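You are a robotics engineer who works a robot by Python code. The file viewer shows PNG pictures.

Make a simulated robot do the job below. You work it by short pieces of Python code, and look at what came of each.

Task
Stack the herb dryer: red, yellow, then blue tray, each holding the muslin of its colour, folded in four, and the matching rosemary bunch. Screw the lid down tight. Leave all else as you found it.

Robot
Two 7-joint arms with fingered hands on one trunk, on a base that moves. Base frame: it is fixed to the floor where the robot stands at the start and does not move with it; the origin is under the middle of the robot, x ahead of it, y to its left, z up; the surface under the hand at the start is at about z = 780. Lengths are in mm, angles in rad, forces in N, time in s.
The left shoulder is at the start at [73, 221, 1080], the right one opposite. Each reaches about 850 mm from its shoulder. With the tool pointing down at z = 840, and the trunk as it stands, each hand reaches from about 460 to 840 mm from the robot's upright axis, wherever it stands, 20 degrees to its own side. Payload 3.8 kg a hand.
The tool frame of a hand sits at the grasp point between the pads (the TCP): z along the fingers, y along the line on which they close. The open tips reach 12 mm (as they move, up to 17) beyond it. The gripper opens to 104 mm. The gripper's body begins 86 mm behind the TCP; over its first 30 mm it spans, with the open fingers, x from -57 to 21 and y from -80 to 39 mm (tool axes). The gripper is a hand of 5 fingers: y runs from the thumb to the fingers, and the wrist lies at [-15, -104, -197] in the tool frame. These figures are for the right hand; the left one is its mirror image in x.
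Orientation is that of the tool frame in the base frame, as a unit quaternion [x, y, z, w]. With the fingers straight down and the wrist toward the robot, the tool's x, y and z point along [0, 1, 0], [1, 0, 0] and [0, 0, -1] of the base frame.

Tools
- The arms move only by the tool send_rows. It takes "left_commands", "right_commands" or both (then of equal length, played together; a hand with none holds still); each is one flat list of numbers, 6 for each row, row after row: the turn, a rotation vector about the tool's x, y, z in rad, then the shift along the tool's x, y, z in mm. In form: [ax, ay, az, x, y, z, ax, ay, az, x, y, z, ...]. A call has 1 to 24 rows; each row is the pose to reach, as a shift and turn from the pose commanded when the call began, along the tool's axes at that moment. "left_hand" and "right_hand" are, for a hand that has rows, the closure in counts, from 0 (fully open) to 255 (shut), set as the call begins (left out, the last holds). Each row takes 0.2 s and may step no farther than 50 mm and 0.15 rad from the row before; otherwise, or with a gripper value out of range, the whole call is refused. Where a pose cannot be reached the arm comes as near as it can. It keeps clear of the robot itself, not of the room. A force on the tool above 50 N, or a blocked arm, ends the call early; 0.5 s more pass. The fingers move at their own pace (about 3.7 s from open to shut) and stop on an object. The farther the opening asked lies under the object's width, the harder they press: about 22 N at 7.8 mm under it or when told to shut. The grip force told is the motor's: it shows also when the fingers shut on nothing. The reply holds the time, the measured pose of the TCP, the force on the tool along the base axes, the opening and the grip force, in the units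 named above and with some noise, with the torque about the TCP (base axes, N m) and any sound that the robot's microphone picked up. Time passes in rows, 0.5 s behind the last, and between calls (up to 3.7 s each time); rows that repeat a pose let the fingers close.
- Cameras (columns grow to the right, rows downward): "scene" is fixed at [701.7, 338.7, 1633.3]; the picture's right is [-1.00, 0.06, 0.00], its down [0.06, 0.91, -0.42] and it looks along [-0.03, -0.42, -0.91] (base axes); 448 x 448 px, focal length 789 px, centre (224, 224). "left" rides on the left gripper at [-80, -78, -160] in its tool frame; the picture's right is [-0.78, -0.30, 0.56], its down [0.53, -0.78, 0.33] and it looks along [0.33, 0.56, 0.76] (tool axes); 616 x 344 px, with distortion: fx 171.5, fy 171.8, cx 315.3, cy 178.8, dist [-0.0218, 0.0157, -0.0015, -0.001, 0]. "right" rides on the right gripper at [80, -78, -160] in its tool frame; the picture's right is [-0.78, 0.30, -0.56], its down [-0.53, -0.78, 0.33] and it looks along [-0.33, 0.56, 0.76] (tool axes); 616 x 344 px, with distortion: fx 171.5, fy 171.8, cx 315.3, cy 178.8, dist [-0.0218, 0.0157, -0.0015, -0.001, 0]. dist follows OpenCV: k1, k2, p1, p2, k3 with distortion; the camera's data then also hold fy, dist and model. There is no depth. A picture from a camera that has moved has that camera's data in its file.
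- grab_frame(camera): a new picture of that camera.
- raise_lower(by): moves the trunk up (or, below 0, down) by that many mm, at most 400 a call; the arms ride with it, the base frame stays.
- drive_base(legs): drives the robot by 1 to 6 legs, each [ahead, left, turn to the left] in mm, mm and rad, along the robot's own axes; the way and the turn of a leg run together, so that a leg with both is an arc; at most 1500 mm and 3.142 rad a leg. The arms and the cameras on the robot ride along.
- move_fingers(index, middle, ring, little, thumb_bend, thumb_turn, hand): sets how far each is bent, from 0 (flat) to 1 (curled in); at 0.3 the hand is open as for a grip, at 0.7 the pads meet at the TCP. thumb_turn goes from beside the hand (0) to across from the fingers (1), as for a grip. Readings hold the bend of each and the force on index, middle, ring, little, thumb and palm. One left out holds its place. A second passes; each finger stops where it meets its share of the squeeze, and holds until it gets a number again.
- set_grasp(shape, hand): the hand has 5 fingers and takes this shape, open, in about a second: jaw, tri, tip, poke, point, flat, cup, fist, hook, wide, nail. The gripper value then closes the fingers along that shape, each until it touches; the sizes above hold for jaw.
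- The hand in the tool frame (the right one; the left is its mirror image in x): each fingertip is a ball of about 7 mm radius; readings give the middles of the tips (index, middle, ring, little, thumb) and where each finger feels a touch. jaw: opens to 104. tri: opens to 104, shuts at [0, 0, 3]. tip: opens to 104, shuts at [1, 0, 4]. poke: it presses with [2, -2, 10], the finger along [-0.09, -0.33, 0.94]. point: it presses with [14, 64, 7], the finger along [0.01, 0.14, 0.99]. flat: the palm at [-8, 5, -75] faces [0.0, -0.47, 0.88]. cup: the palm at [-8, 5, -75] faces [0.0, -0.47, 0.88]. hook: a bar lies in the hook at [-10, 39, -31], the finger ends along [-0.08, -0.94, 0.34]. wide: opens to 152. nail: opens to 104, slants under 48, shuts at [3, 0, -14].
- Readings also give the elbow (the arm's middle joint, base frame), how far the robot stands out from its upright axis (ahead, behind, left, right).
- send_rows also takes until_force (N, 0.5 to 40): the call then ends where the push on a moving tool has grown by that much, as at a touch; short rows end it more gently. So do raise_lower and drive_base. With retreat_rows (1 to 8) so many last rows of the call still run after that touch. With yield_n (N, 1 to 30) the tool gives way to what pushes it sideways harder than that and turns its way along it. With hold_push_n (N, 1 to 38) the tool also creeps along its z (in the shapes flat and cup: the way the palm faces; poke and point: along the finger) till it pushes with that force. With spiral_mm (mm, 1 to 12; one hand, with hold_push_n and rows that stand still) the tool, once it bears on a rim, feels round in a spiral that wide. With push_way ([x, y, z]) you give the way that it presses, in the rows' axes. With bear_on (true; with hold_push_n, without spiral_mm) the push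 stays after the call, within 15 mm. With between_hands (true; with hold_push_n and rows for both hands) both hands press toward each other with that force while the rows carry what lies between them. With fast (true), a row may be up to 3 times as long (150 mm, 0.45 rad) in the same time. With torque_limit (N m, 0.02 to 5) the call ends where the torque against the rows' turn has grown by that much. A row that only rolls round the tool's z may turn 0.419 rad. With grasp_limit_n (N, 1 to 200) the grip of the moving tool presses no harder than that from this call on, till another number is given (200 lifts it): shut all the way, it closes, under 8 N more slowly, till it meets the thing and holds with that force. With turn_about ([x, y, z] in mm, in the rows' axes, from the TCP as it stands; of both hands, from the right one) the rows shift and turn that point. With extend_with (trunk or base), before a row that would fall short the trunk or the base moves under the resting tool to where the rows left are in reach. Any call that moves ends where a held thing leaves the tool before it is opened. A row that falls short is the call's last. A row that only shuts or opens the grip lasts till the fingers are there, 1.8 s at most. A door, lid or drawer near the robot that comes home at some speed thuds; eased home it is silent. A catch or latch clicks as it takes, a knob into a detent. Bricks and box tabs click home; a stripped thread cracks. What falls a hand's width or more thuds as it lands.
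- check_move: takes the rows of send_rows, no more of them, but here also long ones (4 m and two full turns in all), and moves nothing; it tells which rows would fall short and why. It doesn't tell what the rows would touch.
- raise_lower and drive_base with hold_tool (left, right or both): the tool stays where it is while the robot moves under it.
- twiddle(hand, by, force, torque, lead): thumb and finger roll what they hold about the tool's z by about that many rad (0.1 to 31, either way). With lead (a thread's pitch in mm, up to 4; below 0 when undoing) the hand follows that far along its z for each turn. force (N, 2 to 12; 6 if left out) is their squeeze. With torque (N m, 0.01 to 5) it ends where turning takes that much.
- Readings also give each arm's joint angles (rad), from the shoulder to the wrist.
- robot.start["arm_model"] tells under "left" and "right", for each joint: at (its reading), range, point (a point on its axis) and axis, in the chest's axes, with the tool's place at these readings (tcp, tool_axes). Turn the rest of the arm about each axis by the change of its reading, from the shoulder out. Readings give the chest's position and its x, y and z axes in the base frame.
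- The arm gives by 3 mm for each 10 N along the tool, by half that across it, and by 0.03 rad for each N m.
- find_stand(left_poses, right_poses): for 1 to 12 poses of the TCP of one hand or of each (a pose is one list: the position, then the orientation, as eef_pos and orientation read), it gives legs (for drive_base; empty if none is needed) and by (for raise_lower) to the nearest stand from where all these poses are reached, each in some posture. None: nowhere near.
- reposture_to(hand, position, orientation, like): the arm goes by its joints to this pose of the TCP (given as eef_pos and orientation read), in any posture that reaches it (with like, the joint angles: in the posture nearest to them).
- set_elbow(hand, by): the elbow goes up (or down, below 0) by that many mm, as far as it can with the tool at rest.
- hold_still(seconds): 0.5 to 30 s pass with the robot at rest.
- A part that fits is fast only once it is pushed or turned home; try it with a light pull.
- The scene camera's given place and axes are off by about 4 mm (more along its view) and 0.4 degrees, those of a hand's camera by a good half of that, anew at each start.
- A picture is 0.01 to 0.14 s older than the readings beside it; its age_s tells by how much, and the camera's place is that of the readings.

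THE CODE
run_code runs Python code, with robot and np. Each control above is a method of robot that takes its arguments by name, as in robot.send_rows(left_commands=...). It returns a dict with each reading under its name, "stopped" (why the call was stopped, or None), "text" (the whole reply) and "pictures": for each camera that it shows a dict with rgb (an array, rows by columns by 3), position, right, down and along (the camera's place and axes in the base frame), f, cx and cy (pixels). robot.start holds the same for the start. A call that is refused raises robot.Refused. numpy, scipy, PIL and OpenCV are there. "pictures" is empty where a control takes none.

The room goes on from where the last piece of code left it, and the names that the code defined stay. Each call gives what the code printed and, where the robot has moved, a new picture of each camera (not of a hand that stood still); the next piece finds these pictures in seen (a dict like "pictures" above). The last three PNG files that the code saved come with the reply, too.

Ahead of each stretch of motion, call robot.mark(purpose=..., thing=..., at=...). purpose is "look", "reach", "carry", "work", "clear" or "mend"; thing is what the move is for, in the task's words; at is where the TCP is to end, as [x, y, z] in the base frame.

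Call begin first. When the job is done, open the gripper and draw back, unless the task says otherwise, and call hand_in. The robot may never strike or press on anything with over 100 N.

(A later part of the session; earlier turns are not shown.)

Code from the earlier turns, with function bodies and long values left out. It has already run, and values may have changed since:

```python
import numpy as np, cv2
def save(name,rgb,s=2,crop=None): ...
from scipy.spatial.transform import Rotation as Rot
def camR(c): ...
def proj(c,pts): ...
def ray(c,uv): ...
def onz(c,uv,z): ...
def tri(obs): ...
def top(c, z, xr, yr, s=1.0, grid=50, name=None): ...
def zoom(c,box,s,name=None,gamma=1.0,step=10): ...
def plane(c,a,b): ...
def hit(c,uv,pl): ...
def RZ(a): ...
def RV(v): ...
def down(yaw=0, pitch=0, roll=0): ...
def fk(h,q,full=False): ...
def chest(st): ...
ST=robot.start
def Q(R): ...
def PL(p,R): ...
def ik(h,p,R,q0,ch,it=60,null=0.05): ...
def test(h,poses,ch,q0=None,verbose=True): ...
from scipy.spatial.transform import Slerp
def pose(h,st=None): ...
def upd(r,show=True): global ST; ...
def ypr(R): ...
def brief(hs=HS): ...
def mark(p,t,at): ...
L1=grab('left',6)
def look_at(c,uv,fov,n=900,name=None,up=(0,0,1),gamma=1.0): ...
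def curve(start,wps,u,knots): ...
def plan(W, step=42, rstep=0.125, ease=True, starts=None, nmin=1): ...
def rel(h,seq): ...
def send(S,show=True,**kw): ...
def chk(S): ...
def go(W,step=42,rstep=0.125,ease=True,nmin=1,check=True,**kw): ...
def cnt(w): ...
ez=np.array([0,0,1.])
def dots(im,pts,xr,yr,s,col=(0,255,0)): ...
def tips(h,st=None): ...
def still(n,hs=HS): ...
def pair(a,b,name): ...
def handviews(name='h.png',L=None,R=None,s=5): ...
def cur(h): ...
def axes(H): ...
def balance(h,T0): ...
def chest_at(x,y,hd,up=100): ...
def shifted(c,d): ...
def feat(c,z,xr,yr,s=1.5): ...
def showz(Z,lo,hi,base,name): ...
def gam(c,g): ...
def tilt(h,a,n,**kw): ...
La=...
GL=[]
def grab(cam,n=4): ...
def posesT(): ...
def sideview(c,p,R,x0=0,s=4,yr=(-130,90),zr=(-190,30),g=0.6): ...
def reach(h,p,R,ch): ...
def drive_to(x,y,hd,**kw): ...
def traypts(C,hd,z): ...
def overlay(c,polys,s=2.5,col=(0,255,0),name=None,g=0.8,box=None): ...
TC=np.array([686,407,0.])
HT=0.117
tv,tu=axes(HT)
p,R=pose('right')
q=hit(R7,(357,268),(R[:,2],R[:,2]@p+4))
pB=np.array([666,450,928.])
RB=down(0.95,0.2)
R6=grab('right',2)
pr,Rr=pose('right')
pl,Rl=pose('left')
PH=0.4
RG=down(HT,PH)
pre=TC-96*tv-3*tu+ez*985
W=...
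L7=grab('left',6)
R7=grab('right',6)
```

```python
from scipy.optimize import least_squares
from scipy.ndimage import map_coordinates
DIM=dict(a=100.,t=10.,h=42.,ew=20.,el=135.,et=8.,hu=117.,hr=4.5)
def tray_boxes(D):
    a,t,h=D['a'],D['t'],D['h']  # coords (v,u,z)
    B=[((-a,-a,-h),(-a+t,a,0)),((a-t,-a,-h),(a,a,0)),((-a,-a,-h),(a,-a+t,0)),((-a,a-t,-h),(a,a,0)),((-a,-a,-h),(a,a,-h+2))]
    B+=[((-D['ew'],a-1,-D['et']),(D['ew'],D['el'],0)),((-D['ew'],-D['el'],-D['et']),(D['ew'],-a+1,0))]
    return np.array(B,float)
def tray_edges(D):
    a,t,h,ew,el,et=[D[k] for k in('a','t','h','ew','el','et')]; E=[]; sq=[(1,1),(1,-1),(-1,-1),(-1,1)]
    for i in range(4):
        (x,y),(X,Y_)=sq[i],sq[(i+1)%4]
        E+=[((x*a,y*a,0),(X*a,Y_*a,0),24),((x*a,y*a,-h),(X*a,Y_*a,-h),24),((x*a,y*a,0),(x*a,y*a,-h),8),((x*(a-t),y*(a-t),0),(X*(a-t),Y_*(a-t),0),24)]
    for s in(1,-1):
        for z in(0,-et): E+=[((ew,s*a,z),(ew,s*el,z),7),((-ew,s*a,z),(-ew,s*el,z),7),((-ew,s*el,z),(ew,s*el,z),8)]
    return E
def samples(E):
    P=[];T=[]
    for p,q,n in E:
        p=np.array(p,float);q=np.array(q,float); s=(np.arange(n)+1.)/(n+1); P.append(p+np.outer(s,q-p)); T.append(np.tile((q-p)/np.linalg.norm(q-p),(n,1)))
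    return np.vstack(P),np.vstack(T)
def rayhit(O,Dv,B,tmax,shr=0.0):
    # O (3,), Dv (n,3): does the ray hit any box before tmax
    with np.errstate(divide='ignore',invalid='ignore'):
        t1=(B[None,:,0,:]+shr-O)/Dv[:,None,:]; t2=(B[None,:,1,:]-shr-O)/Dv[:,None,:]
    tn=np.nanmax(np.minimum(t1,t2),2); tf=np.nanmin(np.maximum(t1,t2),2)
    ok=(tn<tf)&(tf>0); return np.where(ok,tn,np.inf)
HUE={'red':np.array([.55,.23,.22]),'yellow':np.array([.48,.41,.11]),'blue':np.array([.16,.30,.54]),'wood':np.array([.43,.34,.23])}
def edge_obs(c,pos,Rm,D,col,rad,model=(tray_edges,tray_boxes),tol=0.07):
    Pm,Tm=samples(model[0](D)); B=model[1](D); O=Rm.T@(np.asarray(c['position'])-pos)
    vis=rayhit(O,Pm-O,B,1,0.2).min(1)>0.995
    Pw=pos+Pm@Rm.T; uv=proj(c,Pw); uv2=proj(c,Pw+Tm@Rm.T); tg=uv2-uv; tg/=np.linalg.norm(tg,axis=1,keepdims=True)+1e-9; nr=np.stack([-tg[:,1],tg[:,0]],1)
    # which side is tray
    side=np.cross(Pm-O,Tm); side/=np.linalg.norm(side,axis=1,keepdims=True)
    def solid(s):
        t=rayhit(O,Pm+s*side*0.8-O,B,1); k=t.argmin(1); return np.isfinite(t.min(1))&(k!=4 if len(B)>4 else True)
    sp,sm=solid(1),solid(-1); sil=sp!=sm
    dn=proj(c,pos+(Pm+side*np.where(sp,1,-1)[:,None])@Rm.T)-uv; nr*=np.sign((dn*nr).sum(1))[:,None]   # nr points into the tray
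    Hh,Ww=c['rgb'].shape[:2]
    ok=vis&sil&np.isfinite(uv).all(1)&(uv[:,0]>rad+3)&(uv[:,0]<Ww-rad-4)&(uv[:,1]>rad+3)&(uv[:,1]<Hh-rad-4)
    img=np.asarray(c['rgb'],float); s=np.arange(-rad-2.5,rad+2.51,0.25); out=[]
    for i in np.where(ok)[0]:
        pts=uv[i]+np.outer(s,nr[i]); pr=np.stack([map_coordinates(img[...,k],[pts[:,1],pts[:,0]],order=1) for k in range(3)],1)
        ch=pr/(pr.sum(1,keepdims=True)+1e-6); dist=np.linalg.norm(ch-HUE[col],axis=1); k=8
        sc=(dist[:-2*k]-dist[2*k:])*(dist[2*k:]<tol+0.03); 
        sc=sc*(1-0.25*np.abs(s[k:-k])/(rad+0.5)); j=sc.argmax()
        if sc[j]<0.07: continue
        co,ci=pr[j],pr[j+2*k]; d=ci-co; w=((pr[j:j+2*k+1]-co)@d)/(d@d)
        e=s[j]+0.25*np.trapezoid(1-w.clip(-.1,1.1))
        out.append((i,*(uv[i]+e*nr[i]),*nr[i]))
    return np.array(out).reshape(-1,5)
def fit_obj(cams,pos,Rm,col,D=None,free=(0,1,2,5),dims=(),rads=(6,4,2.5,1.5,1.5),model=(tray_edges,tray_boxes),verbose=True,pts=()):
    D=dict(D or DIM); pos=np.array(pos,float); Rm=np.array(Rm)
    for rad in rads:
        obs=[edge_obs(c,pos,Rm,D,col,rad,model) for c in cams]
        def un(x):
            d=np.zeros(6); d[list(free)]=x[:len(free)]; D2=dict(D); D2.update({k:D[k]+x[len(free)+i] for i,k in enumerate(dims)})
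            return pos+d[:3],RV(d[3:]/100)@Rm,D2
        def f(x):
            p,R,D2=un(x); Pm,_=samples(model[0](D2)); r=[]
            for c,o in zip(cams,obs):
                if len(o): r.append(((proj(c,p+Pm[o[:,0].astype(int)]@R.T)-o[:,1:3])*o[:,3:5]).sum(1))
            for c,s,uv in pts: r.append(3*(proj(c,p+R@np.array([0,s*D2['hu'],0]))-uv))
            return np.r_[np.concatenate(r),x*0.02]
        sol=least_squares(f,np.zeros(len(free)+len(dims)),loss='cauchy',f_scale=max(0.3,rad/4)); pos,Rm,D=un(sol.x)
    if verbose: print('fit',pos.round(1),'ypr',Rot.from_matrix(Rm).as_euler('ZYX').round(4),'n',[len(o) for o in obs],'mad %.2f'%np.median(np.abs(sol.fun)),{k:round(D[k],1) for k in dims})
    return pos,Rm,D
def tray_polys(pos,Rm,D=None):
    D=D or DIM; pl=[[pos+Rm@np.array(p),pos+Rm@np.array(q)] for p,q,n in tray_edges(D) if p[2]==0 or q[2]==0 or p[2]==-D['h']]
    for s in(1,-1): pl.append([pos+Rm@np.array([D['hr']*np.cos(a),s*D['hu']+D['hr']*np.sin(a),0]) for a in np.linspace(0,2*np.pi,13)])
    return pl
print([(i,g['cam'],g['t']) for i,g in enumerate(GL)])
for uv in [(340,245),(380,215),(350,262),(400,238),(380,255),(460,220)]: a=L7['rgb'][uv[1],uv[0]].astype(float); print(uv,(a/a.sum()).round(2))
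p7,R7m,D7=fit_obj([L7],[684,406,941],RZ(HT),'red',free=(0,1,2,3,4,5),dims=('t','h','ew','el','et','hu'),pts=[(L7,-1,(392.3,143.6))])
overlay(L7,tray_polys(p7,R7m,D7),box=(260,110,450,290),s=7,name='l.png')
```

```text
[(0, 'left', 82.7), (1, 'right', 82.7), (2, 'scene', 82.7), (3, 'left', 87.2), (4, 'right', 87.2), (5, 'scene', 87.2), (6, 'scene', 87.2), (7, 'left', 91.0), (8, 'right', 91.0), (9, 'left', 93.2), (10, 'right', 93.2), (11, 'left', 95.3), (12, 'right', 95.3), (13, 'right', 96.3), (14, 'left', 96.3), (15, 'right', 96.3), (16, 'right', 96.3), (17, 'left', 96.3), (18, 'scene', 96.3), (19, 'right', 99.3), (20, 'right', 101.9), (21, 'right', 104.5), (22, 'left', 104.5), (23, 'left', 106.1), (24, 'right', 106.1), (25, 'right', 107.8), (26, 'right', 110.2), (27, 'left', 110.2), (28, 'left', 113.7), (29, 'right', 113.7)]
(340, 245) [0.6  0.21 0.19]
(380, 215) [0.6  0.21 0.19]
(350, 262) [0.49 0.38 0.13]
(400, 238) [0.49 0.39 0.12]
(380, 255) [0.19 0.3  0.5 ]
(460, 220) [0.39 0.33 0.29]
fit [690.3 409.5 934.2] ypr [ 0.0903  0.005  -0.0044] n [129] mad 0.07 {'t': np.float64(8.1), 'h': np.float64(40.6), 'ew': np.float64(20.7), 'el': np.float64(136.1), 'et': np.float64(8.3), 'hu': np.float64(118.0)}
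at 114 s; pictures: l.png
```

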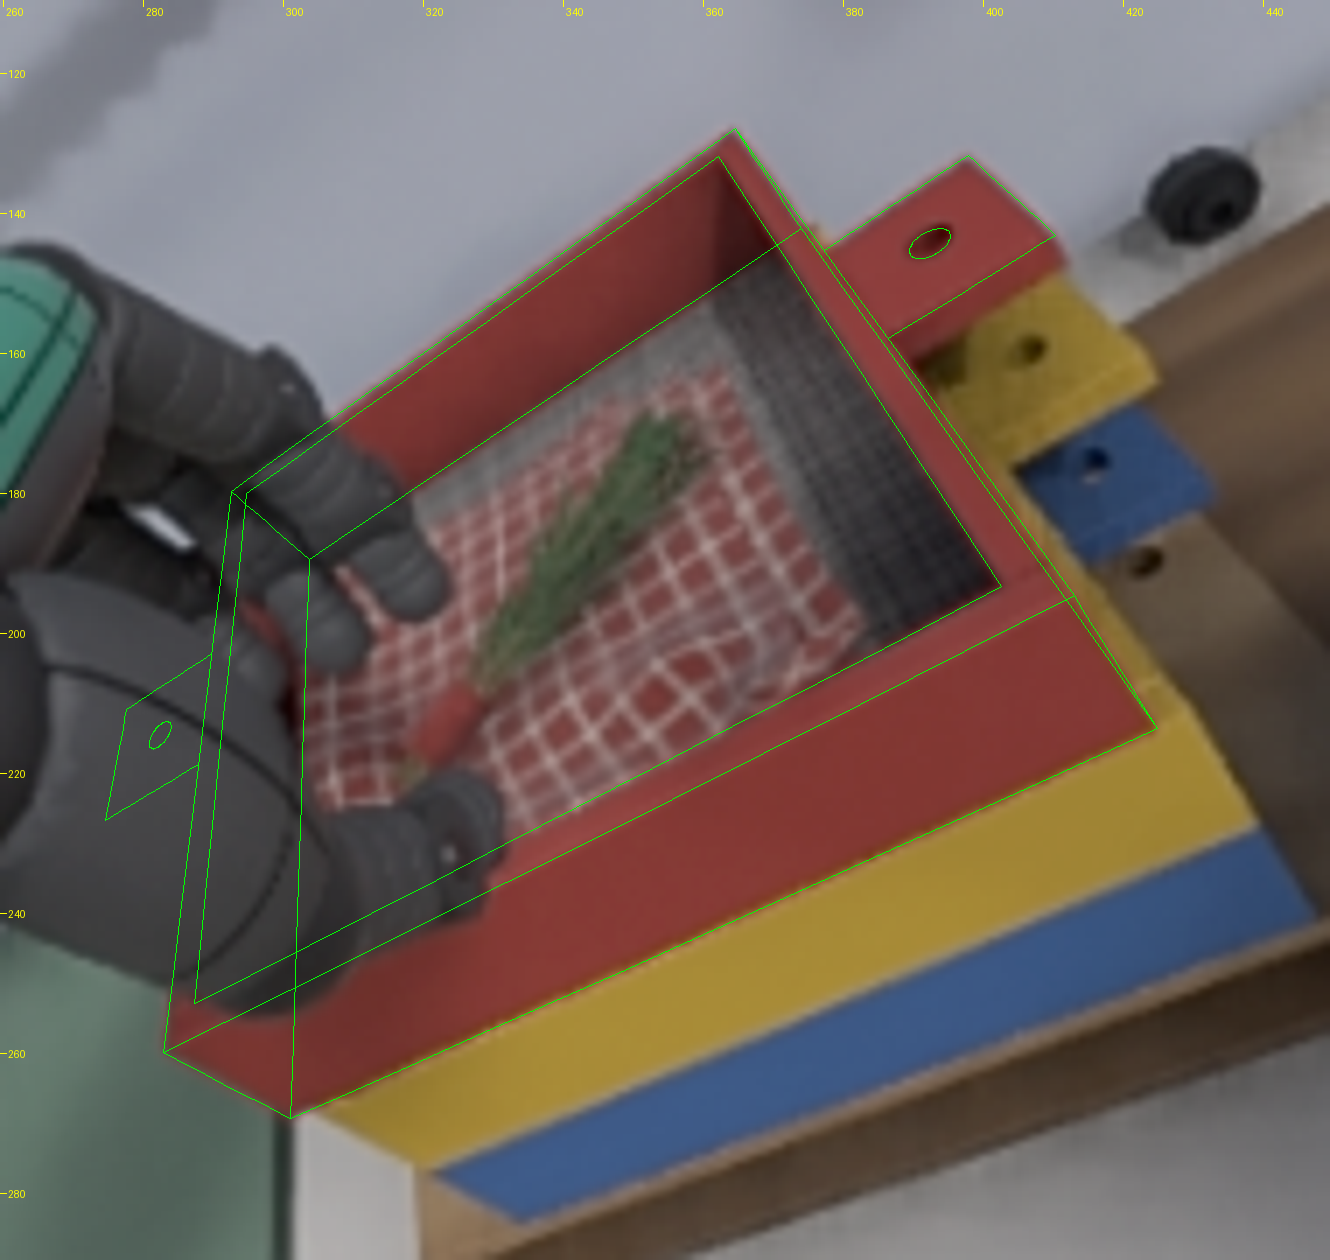

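```python
DIM=dict(a=98.,t=8.,h=40.,ew=20.,el=133.5,et=8.,hu=115.5,hr=4.5)
HUE.update(red=np.array([.59,.21,.20]),yellow=np.array([.49,.385,.125]),blue=np.array([.19,.30,.51]))
ALL=(0,1,2,3,4,5); DS=('t','h','ew','el','et','hu')
a=fit_obj([GL[7]],[686,409,940],RZ(HT),'red',free=ALL,dims=DS,pts=[(GL[7],-1,(293.6,131)),(GL[7],1,(316.3,277))])
a=fit_obj([L1],[688,401,938],RZ(HT),'red',free=ALL,dims=DS,pts=[(L1,-1,(355.7,73.9)),(L1,1,(285.8,135))])
a=fit_obj([GL[3]],[686,407,938],RZ(HT),'red',free=ALL,pts=[(GL[3],-1,(371.5,263.6))])
a=fit_obj([R7],[690,415,941],RZ(0.09),'red',free=ALL)
a=fit_obj([GL[24]],[690,415,941],RZ(0.09),'red',free=ALL)
p7,R7m,_=fit_obj([L7],[688,408,938],RZ(0.09),'red',free=ALL,pts=[(L7,-1,(392.3,143.6))])
```

```text
fit [689.  411.  940.8] ypr [ 0.1048  0.0025 -0.0011] n [155] mad 0.13 {'t': np.float64(7.7), 'h': np.float64(40.4), 'ew': np.float64(19.9), 'el': np.float64(133.9), 'et': np.float64(7.8), 'hu': np.float64(116.2)}
fit [688.1 401.1 940.2] ypr [0.1021 0.0214 0.0009] n [163] mad 0.07 {'t': np.float64(3.2), 'h': np.float64(42.4), 'ew': np.float64(18.4), 'el': np.float64(133.4), 'et': np.float64(10.8), 'hu': np.float64(117.0)}
fit [688.5 405.8 942.3] ypr [0.106  0.0156 0.0085] n [114] mad 0.12 {}
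fit [690.3 411.8 944.9] ypr [ 0.1026 -0.0096  0.0083] n [121] mad 0.07 {}
fit [691.4 414.1 942.9] ypr [ 0.0982 -0.0045  0.0154] n [117] mad 0.12 {}
fit [686.2 407.2 937.2] ypr [ 0.0909  0.0041 -0.0032] n [130] mad 0.08 {}
at 114 s; pictures: none, as the robot has not moved
```

```python
DIM.update(el=134.,hu=116.)
HT=0.093; tv,tu=axes(HT); RG=down(HT,PH)
g=np.array([p7[0],p7[1],0])-95.4*tv-3*tu+ez*(937.5-17)
mark('reach','red tray',g)
go({'left':[(g+ez*35,RG),(g,RG)]},step=18,check=False)
F0=np.array(ST['left_wrist_force']); T0=np.array(ST['left_torque'])
send(still(3,['left']),left_hand=255,grasp_limit_n=200)
print(ST['left_fingertips'])
L8=grab('left',4)
p8,R8m,_=fit_obj([L8],p7,R7m,'red',free=ALL)
```

```text
t 115.7 stopped: None base [13.8, 266.6, 0.142]
  l [591.8 395.9 921. ] [0.098 0.398 0.002] F [0.2, 0.1, 0.1] T [-0.01, 0.03, -0.02] w 26.9 g 0.0 [0.1, 0.0, 0.0, 0.0, 0.0, 0.0] el [187.0, 615.0, 987.2]
  >> left joints allow a turn about the tool's z of: [3.84, -1.92]
t 118.0 stopped: None base [13.8, 266.6, 0.142]
  l [591.1 395.4 921.4] [0.092 0.399 0.002] F [0.8, -0.8, 1.1] T [0.19, 0.12, -0.13] w 6.0 g 22.1 [12.0, 3.9, 1.6, 6.0, 18.8, 0.1] el [186.1, 615.9, 987.0]
  >> left joints allow a turn about the tool's z of: [3.84, -1.92]
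[[-5.0, 9.3, 3.9], [9.9, 10.6, 3.1], [27.0, 12.0, 0.3], [43.2, 8.5, -11.4], [0.2, -8.0, 1.6]]
fit [682.7 409.2 936. ] ypr [ 0.1146  0.0048 -0.0054] n [108] mad 0.10 {}
at 118 s; pictures: scene, left
```

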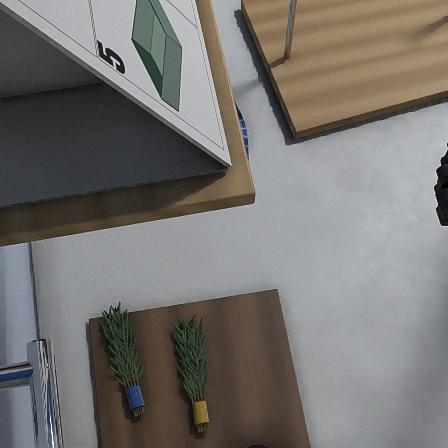

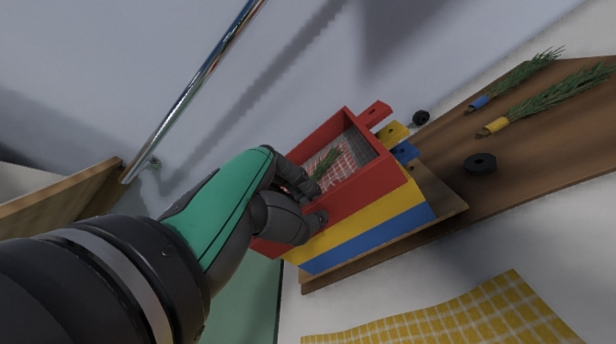

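```python
def inhand(p,Rm,h='left',st=None):
    ph,Rh=pose(h,st); return Rh.T@(p-ph),Rh.T@Rm
def campose(c,h):
    # tool pose that goes with this picture's camera data
    return c['position'],camR(c).T
rel0=(camR(L8)@(p8-L8['position']),camR(L8)@R8m)   # tray in the left camera's frame
def from_cam(c,rel): return c['position']+camR(c).T@rel[0],camR(c).T@rel[1]
def to_cam(c,p,Rm): return camR(c)@(p-c['position']),camR(c)@Rm
pl,Rl=pose('left')
mark('carry','red tray',[448,-213,995])
send({'left':[(pl+ez*z-tv*z*0.25,Rl) for z in (3,8,15,25,35)]})
print(ST['left_fingertips'])
L9=grab('left',4); R9=grab('right',4)
p9,R9m,_=fit_obj([L9],*from_cam(L9,rel0),'red',free=ALL,rads=(10,8,6,4,2.5,1.5,1.5))
overlay(L9,tray_polys(p9,R9m),box=(230,80,450,290),s=5,name='l.png')
```

```text
t 119.4 stopped: None base [13.8, 266.6, 0.142]
  l [582.3 395.1 955.8] [ 0.098  0.399 -0.005] F [0.2, -0.1, -2.1] T [-0.03, 0.16, 0.0] w 5.6 g 21.6 [14.6, 4.0, 1.8, 1.3, 21.0, 0.0] el [191.0, 617.7, 992.8]
  >> left joints allow a turn about the tool's z of: [3.84, -1.571]
[[-7.2, 10.0, 5.1], [10.9, 11.6, 2.6], [26.4, 11.2, -0.4], [42.9, 8.2, -13.6], [-1.9, -7.8, 1.7]]
fit [673.3 415.2 962.1] ypr [ 0.1808  0.0871 -0.0419] n [112] mad 0.11 {}
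at 120 s; pictures: scene, left, l.png
```

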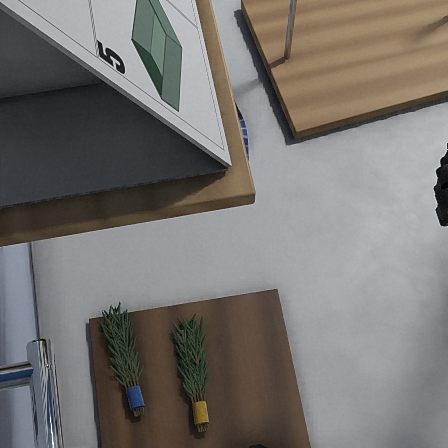

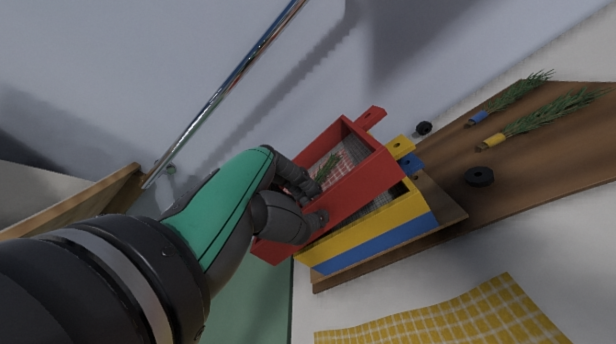

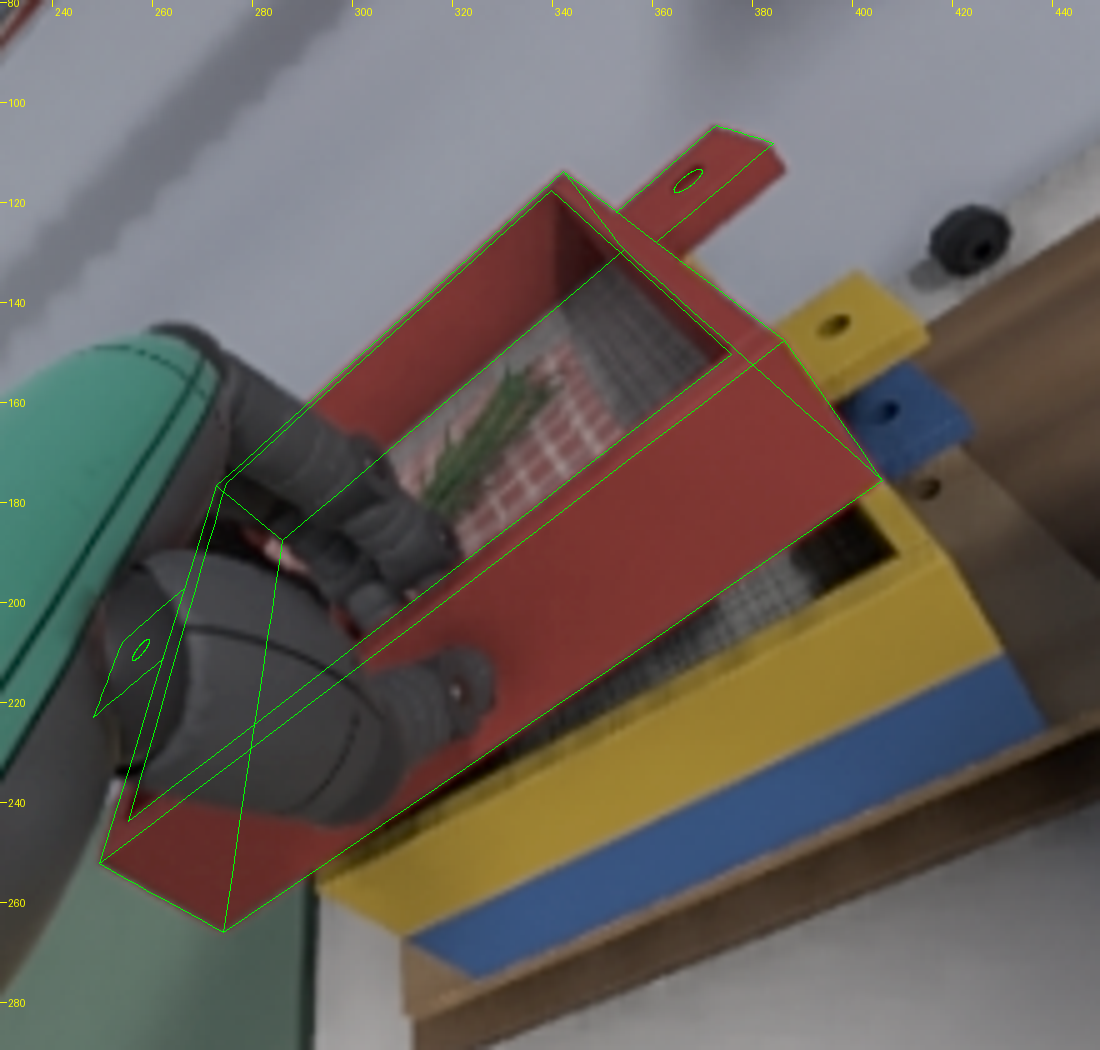

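```python
zoom(La,(250,0,450,150),5,'a.png',0.8,20)
for uv in [(322,80),(400,3)]: print(onz(La,uv,0).round())
ph,Rh=pose('left'); REL=(Rh.T@(p9-ph),Rh.T@R9m)
def hand_for(pt,Rt,rel=None):
    rel=rel or REL; Rh=Rt@rel[1].T; return np.asarray(pt,float)-Rh@rel[0],Rh
RODF=np.array([583,-274,0.]); RODN=np.array([361,-333,0.]); DC=(RODF+RODN)/2; HD=np.arctan2(*(RODF-RODN)[1::-1])-np.pi/2; print(DC,HD)
for st in [(-150,-250,0.1,100),(-120,-250,0.1,100),(-110,-260,0.0,100)]:
    ch=chest_at(*st); print(st)
    test('left',[hand_for(DC+ez*z,RZ(HD)) for z in (1035,985,845)],ch,ST['left_joint angles'])
    test('right',[([300,-460,z],down(0.11,0.2)) for z in (1035,950)],ch,ST['right_joint angles'])
```

```text
[  394. -1558.     0.]
[ -426. -1666.     0.]
[ 472.  -303.5    0. ] -1.3110352135927745
(-150, -250, 0.1, 100)
left [ 446. -215. 1020.] err 0.0 margin 0.77 [ 1.25  0.37 -0.92  1.1   1.93 -1.13 -1.11] elbow [ 119.   83. 1092.]
left [ 446. -215.  970.] err 0.0 margin 0.75 [ 1.18  0.35 -0.93  1.06  1.93 -1.1  -1.2 ] elbow [ 113.   77. 1072.]
left [ 446. -215.  830.] err 0.0 margin 0.59 [ 1.05  0.18 -0.91  0.68  1.97 -1.08 -1.59] elbow [ 109.   29. 1037.]
right [ 300 -460 1035] err 0.1 margin 0.01 [ 0.09  1.46  0.1   2.5   0.89 -1.21  0.99] elbow [ -33. -752. 1159.]
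right [ 300 -460  950] err 0.1 margin 0.04 [-0.08  1.31 -0.03  2.47  0.56 -1.11  1.  ] elbow [ -47. -745. 1109.]
(-120, -250, 0.1, 100)
left [ 446. -215. 1020.] err 0.0 margin 0.87 [ 1.19  0.47 -0.93  1.3   1.92 -1.07 -1.02] elbow [ 132.  108. 1082.]
left [ 446. -215.  970.] err 0.0 margin 0.85 [ 1.12  0.45 -0.94  1.26  1.92 -1.04 -1.12] elbow [ 125.  103. 1062.]
left [ 446. -215.  830.] err 0.0 margin 0.72 [ 0.96  0.32 -0.94  0.97  1.95 -1.01 -1.48] elbow [ 114.   65. 1017.]
right [ 300 -460 1035] err 68.0 margin 0.00 [-0.14  1.26  0.36  2.51  0.85 -1.35  0.89] elbow [ -24. -745. 1105.]
right [ 300 -460  950] err 47.1 margin 0.00 [-0.32  1.14  0.19  2.51  0.51 -1.19  0.88] elbow [ -55. -735. 1071.]
(-110, -260, 0.0, 100)
left [ 446. -215. 1020.] err 0.0 margin 0.93 [ 1.11  0.67 -0.87  1.49  1.93 -1.03 -0.96] elbow [ 143.  126. 1077.]
left [ 446. -215.  970.] err 0.0 margin 0.93 [ 1.02  0.66 -0.88  1.45  1.93 -0.99 -1.06] elbow [ 135.  122. 1058.]
left [ 446. -215.  830.] err 0.0 margin 0.89 [ 0.85  0.53 -0.89  1.19  1.97 -0.94 -1.42] elbow [ 121.   89. 1010.]
right [ 300 -460 1035] err 39.9 margin 0.00 [ 0.51  1.27 -0.31  2.51  0.83 -1.37  0.96] elbow [  -9. -758. 1115.]
right [ 300 -460  950] err 18.7 margin 0.00 [ 0.26  1.28 -0.42  2.51  0.5  -1.18  1.04] elbow [ -30. -758. 1101.]
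at 120 s; pictures: a.png
```

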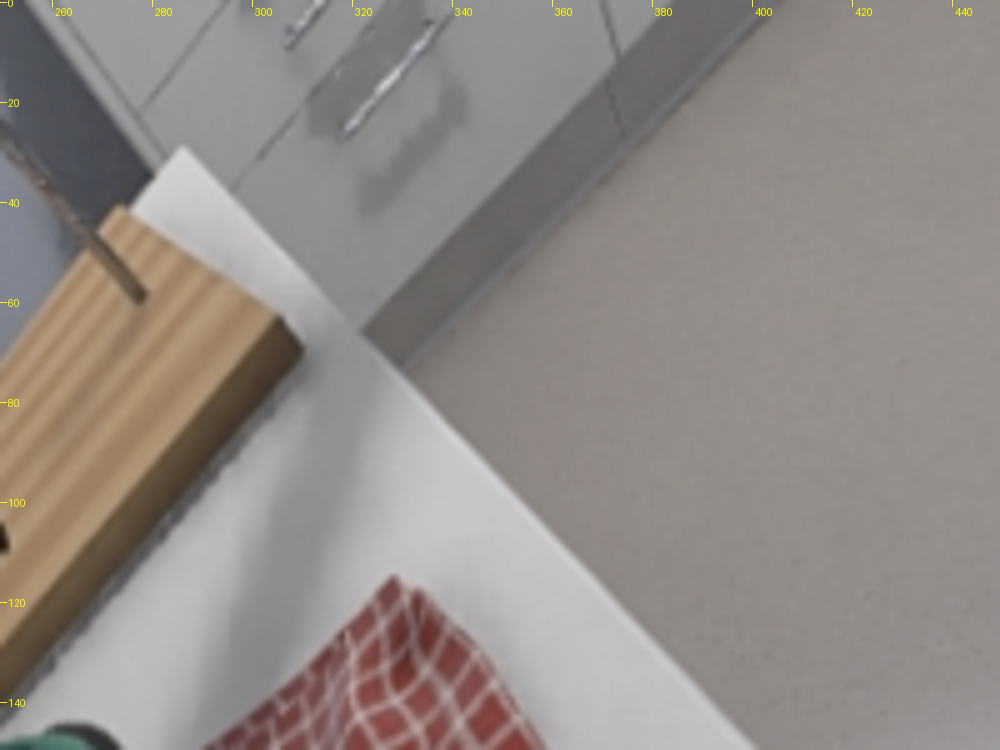

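```python
SD=(-170,-190,-0.08)
def via(stand,p,R):
    # pose that now corresponds to (p,R) once the base is at stand
    x0,y0,h0=ST['robot x, y, heading']; M=RZ(h0-stand[2]); q=M@(np.asarray(p,float)-[stand[0],stand[1],0])+[x0,y0,0]; return q,M@R
dv,du=axes(HD)
pt,Rt=via(SD,DC-90*dv+ez*1042,RZ(HD)); print(pt)
hd1=Rot.from_matrix(Rt).as_euler('ZYX')[0]
Wl=[hand_for(p9+[-10,0,40],RZ(0.1)),hand_for(np.r_[(p9[:2]+pt[:2])/2-[8,0],1032],RZ(-0.45)),hand_for(pt,Rt)]
pr,Rr=pose('right'); q,Rq=via(SD,[300,-462,1035],down(0.12,0.25))
Wr=[(pr+(q-pr)*t,Slerp([0,1],Rot.from_matrix([Rr,Rq]))(t).as_matrix()) for t in (0.2,0.6,1)]
go({'left':Wl,'right':Wr},step=22,rstep=0.1)
L10=grab('left',3); rel1=to_cam(L9,p9,R9m)
p10,R10m,_=fit_obj([L10],*from_cam(L10,rel1),'red',free=ALL,rads=(8,6,4,2.5,1.5,1.5))
rel2=to_cam(L10,p10,R10m); print('moved in grip',(rel2[0]-rel1[0]).round(1),(camR(L10).T@Rot.from_matrix(rel2[1]@rel1[1].T).as_rotvec()).round(3))
```

```text
[ 623.33459389  376.99781563 1042.        ]
check: every row is in reach
t 123.9 stopped: None base [13.8, 266.6, 0.142]
  l [ 578.9  456.5 1028.3] [-1.201  0.476  0.056] F [0.3, 0.1, -1.4] T [0.2, 0.13, -0.05] w 5.4 g 21.9 [14.0, 4.2, 3.1, 1.5, 21.1, 0.1] el [201.0, 688.0, 1079.0]
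  r [ 532.1  104.9 1034.5] [ 0.344  0.249 -0.001] F [-0.4, 0.0, 0.1] T [0.02, -0.05, -0.01] w 26.1 g 0.1 [0.0, 0.0, 0.0, 0.0, 0.0, 0.0] el [198.1, -199.1, 1090.0]
  >> left joints allow a turn about the tool's z of: [1.396, -3.84]
  >> right joints allow a turn about the tool's z of: [2.094, -3.665]
fit [ 622.7  374.  1043.8] ypr [-1.107  -0.0054 -0.0003] n [112] mad 0.10 {}
moved in grip [ 0.3 -1.2 -0.8] [-0.01   0.002 -0.016]
at 124 s; pictures: scene, right, left
```

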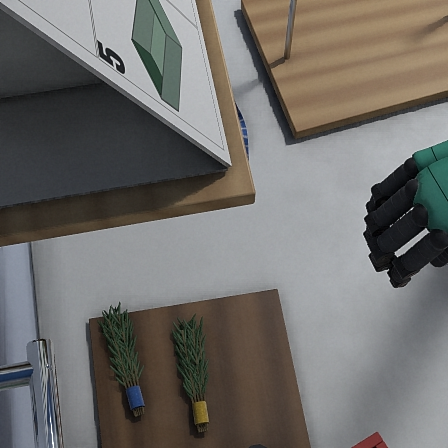

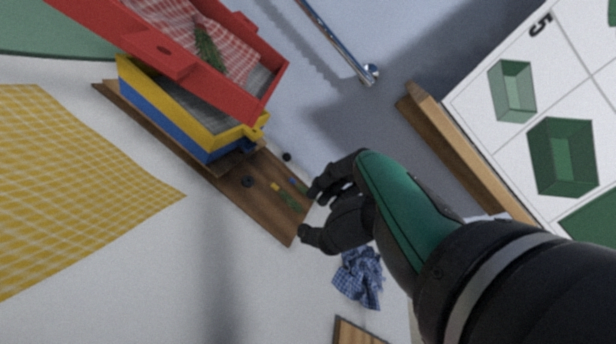

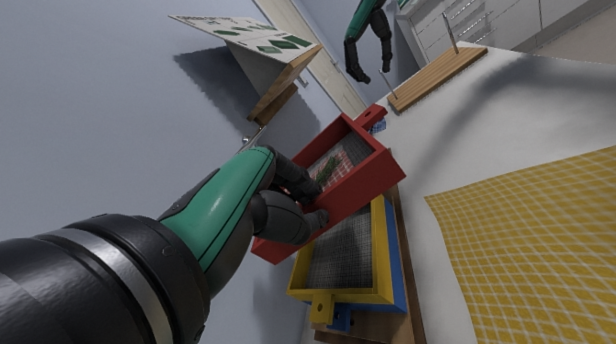

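```python
drive_to(*SD)
L11=grab('left',6); R11=grab('right',8); S11=grab('scene',3)
p11,R11m,_=fit_obj([L11],*from_cam(L11,rel2),'red',free=ALL,rads=(6,4,2.5,1.5,1.5))
rel3=to_cam(L11,p11,R11m); print('moved in grip',(rel3[0]-rel2[0]).round(1),(camR(L11).T@Rot.from_matrix(rel3[1]@rel2[1].T).as_rotvec()).round(3))
pR11,RR11,_=fit_obj([R11],p11,R11m,'red',free=ALL,rads=(8,6,4,2.5,1.5,1.5))
rods=[[RODF+ez*802,RODF+ez*975],[RODN+ez*802,RODN+ez*975]]
overlay(R11,tray_polys(pR11,RR11)+rods,box=(100,0,400,300),s=4,name='r.png')
overlay(L11,tray_polys(p11,R11m)+rods,box=(230,60,530,300),s=4.5,name='l.png')
```

```text
t 127.7 stopped: None base [-167.2, -192.7, -0.077]
  l [ 426.1 -128.5 1027.7] [-1.417  0.478  0.055] F [0.2, 0.0, -1.6] T [0.24, 0.08, -0.02] w 5.9 g 22.1 [13.7, 3.7, 3.3, 1.5, 20.6, 0.1] el [106.9, 177.9, 1079.2]
  r [ 305.1 -462.  1034.8] [ 0.126  0.25  -0.002] F [-0.3, 0.1, 0.1] T [0.0, -0.04, 0.0] w 26.1 g 0.1 [0.1, 0.0, 0.0, 0.1, 0.0, 0.0] el [-87.3, -687.1, 1090.0]
fit [ 449.9 -218.5 1042.5] ypr [-1.3387  0.0045  0.0016] n [109] mad 0.12 {}
moved in grip [ 1.7 -0.1 -0.5] [ 0.01   0.    -0.015]
fit [ 452.2 -225.2 1048.1] ypr [-1.3338  0.0079  0.0211] n [130] mad 0.08 {}
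at 128 s; pictures: scene, right, left, r.png, l.png
```

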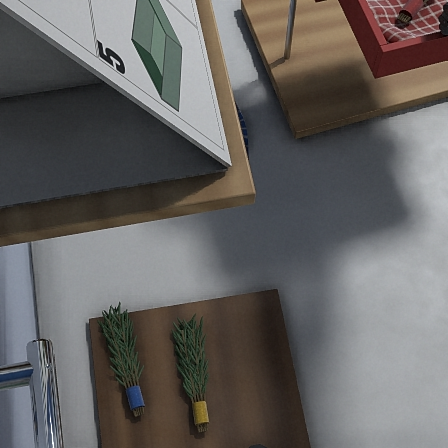

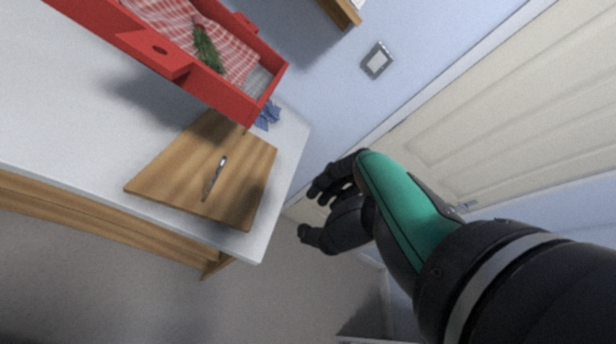

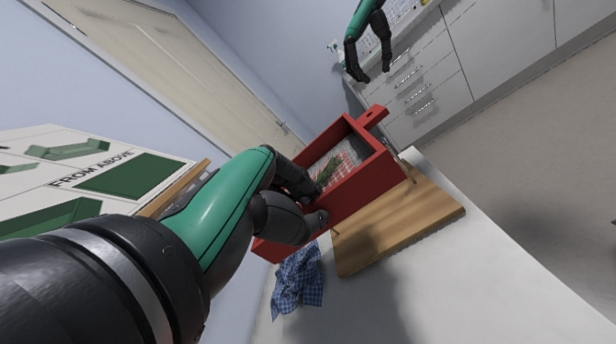

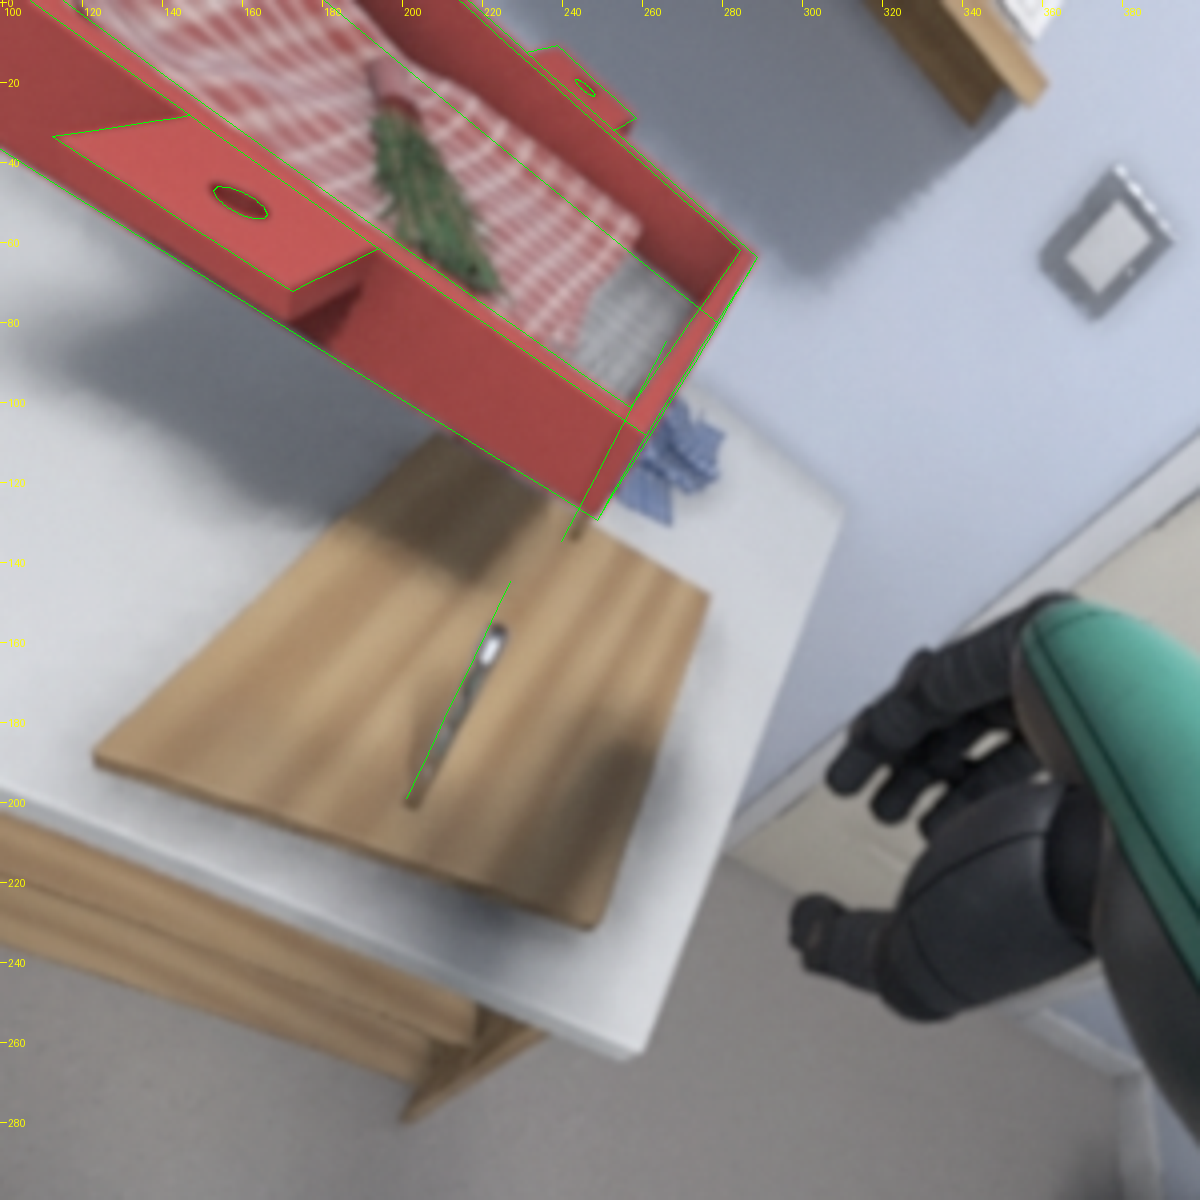

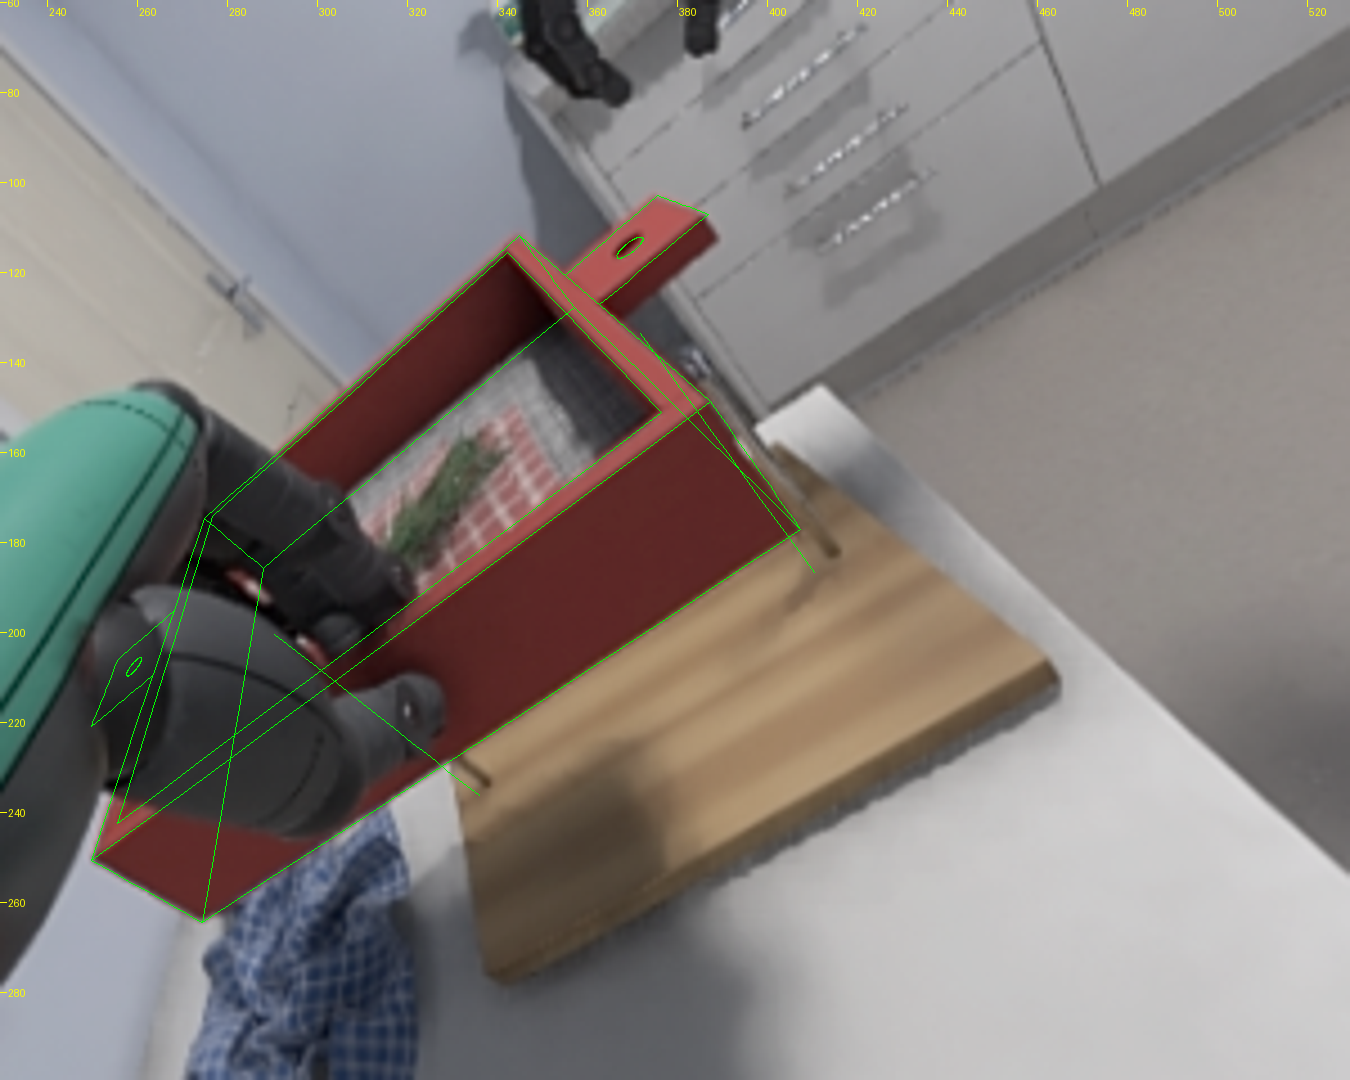

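```python
pair(zoom(R11,(190,115,255,210),9,None,0.7,5),zoom(L11,(365,125,430,220),9,None,0.7,5),'r.png')
pair(zoom(L11,(315,215,355,255),14,None,0.7,5),zoom(S11,(270,0,330,70),8,None,0.8,5).crop((0,0,480,560)),'l.png')
```

```text
at 128 s; pictures: r.png, l.png
```

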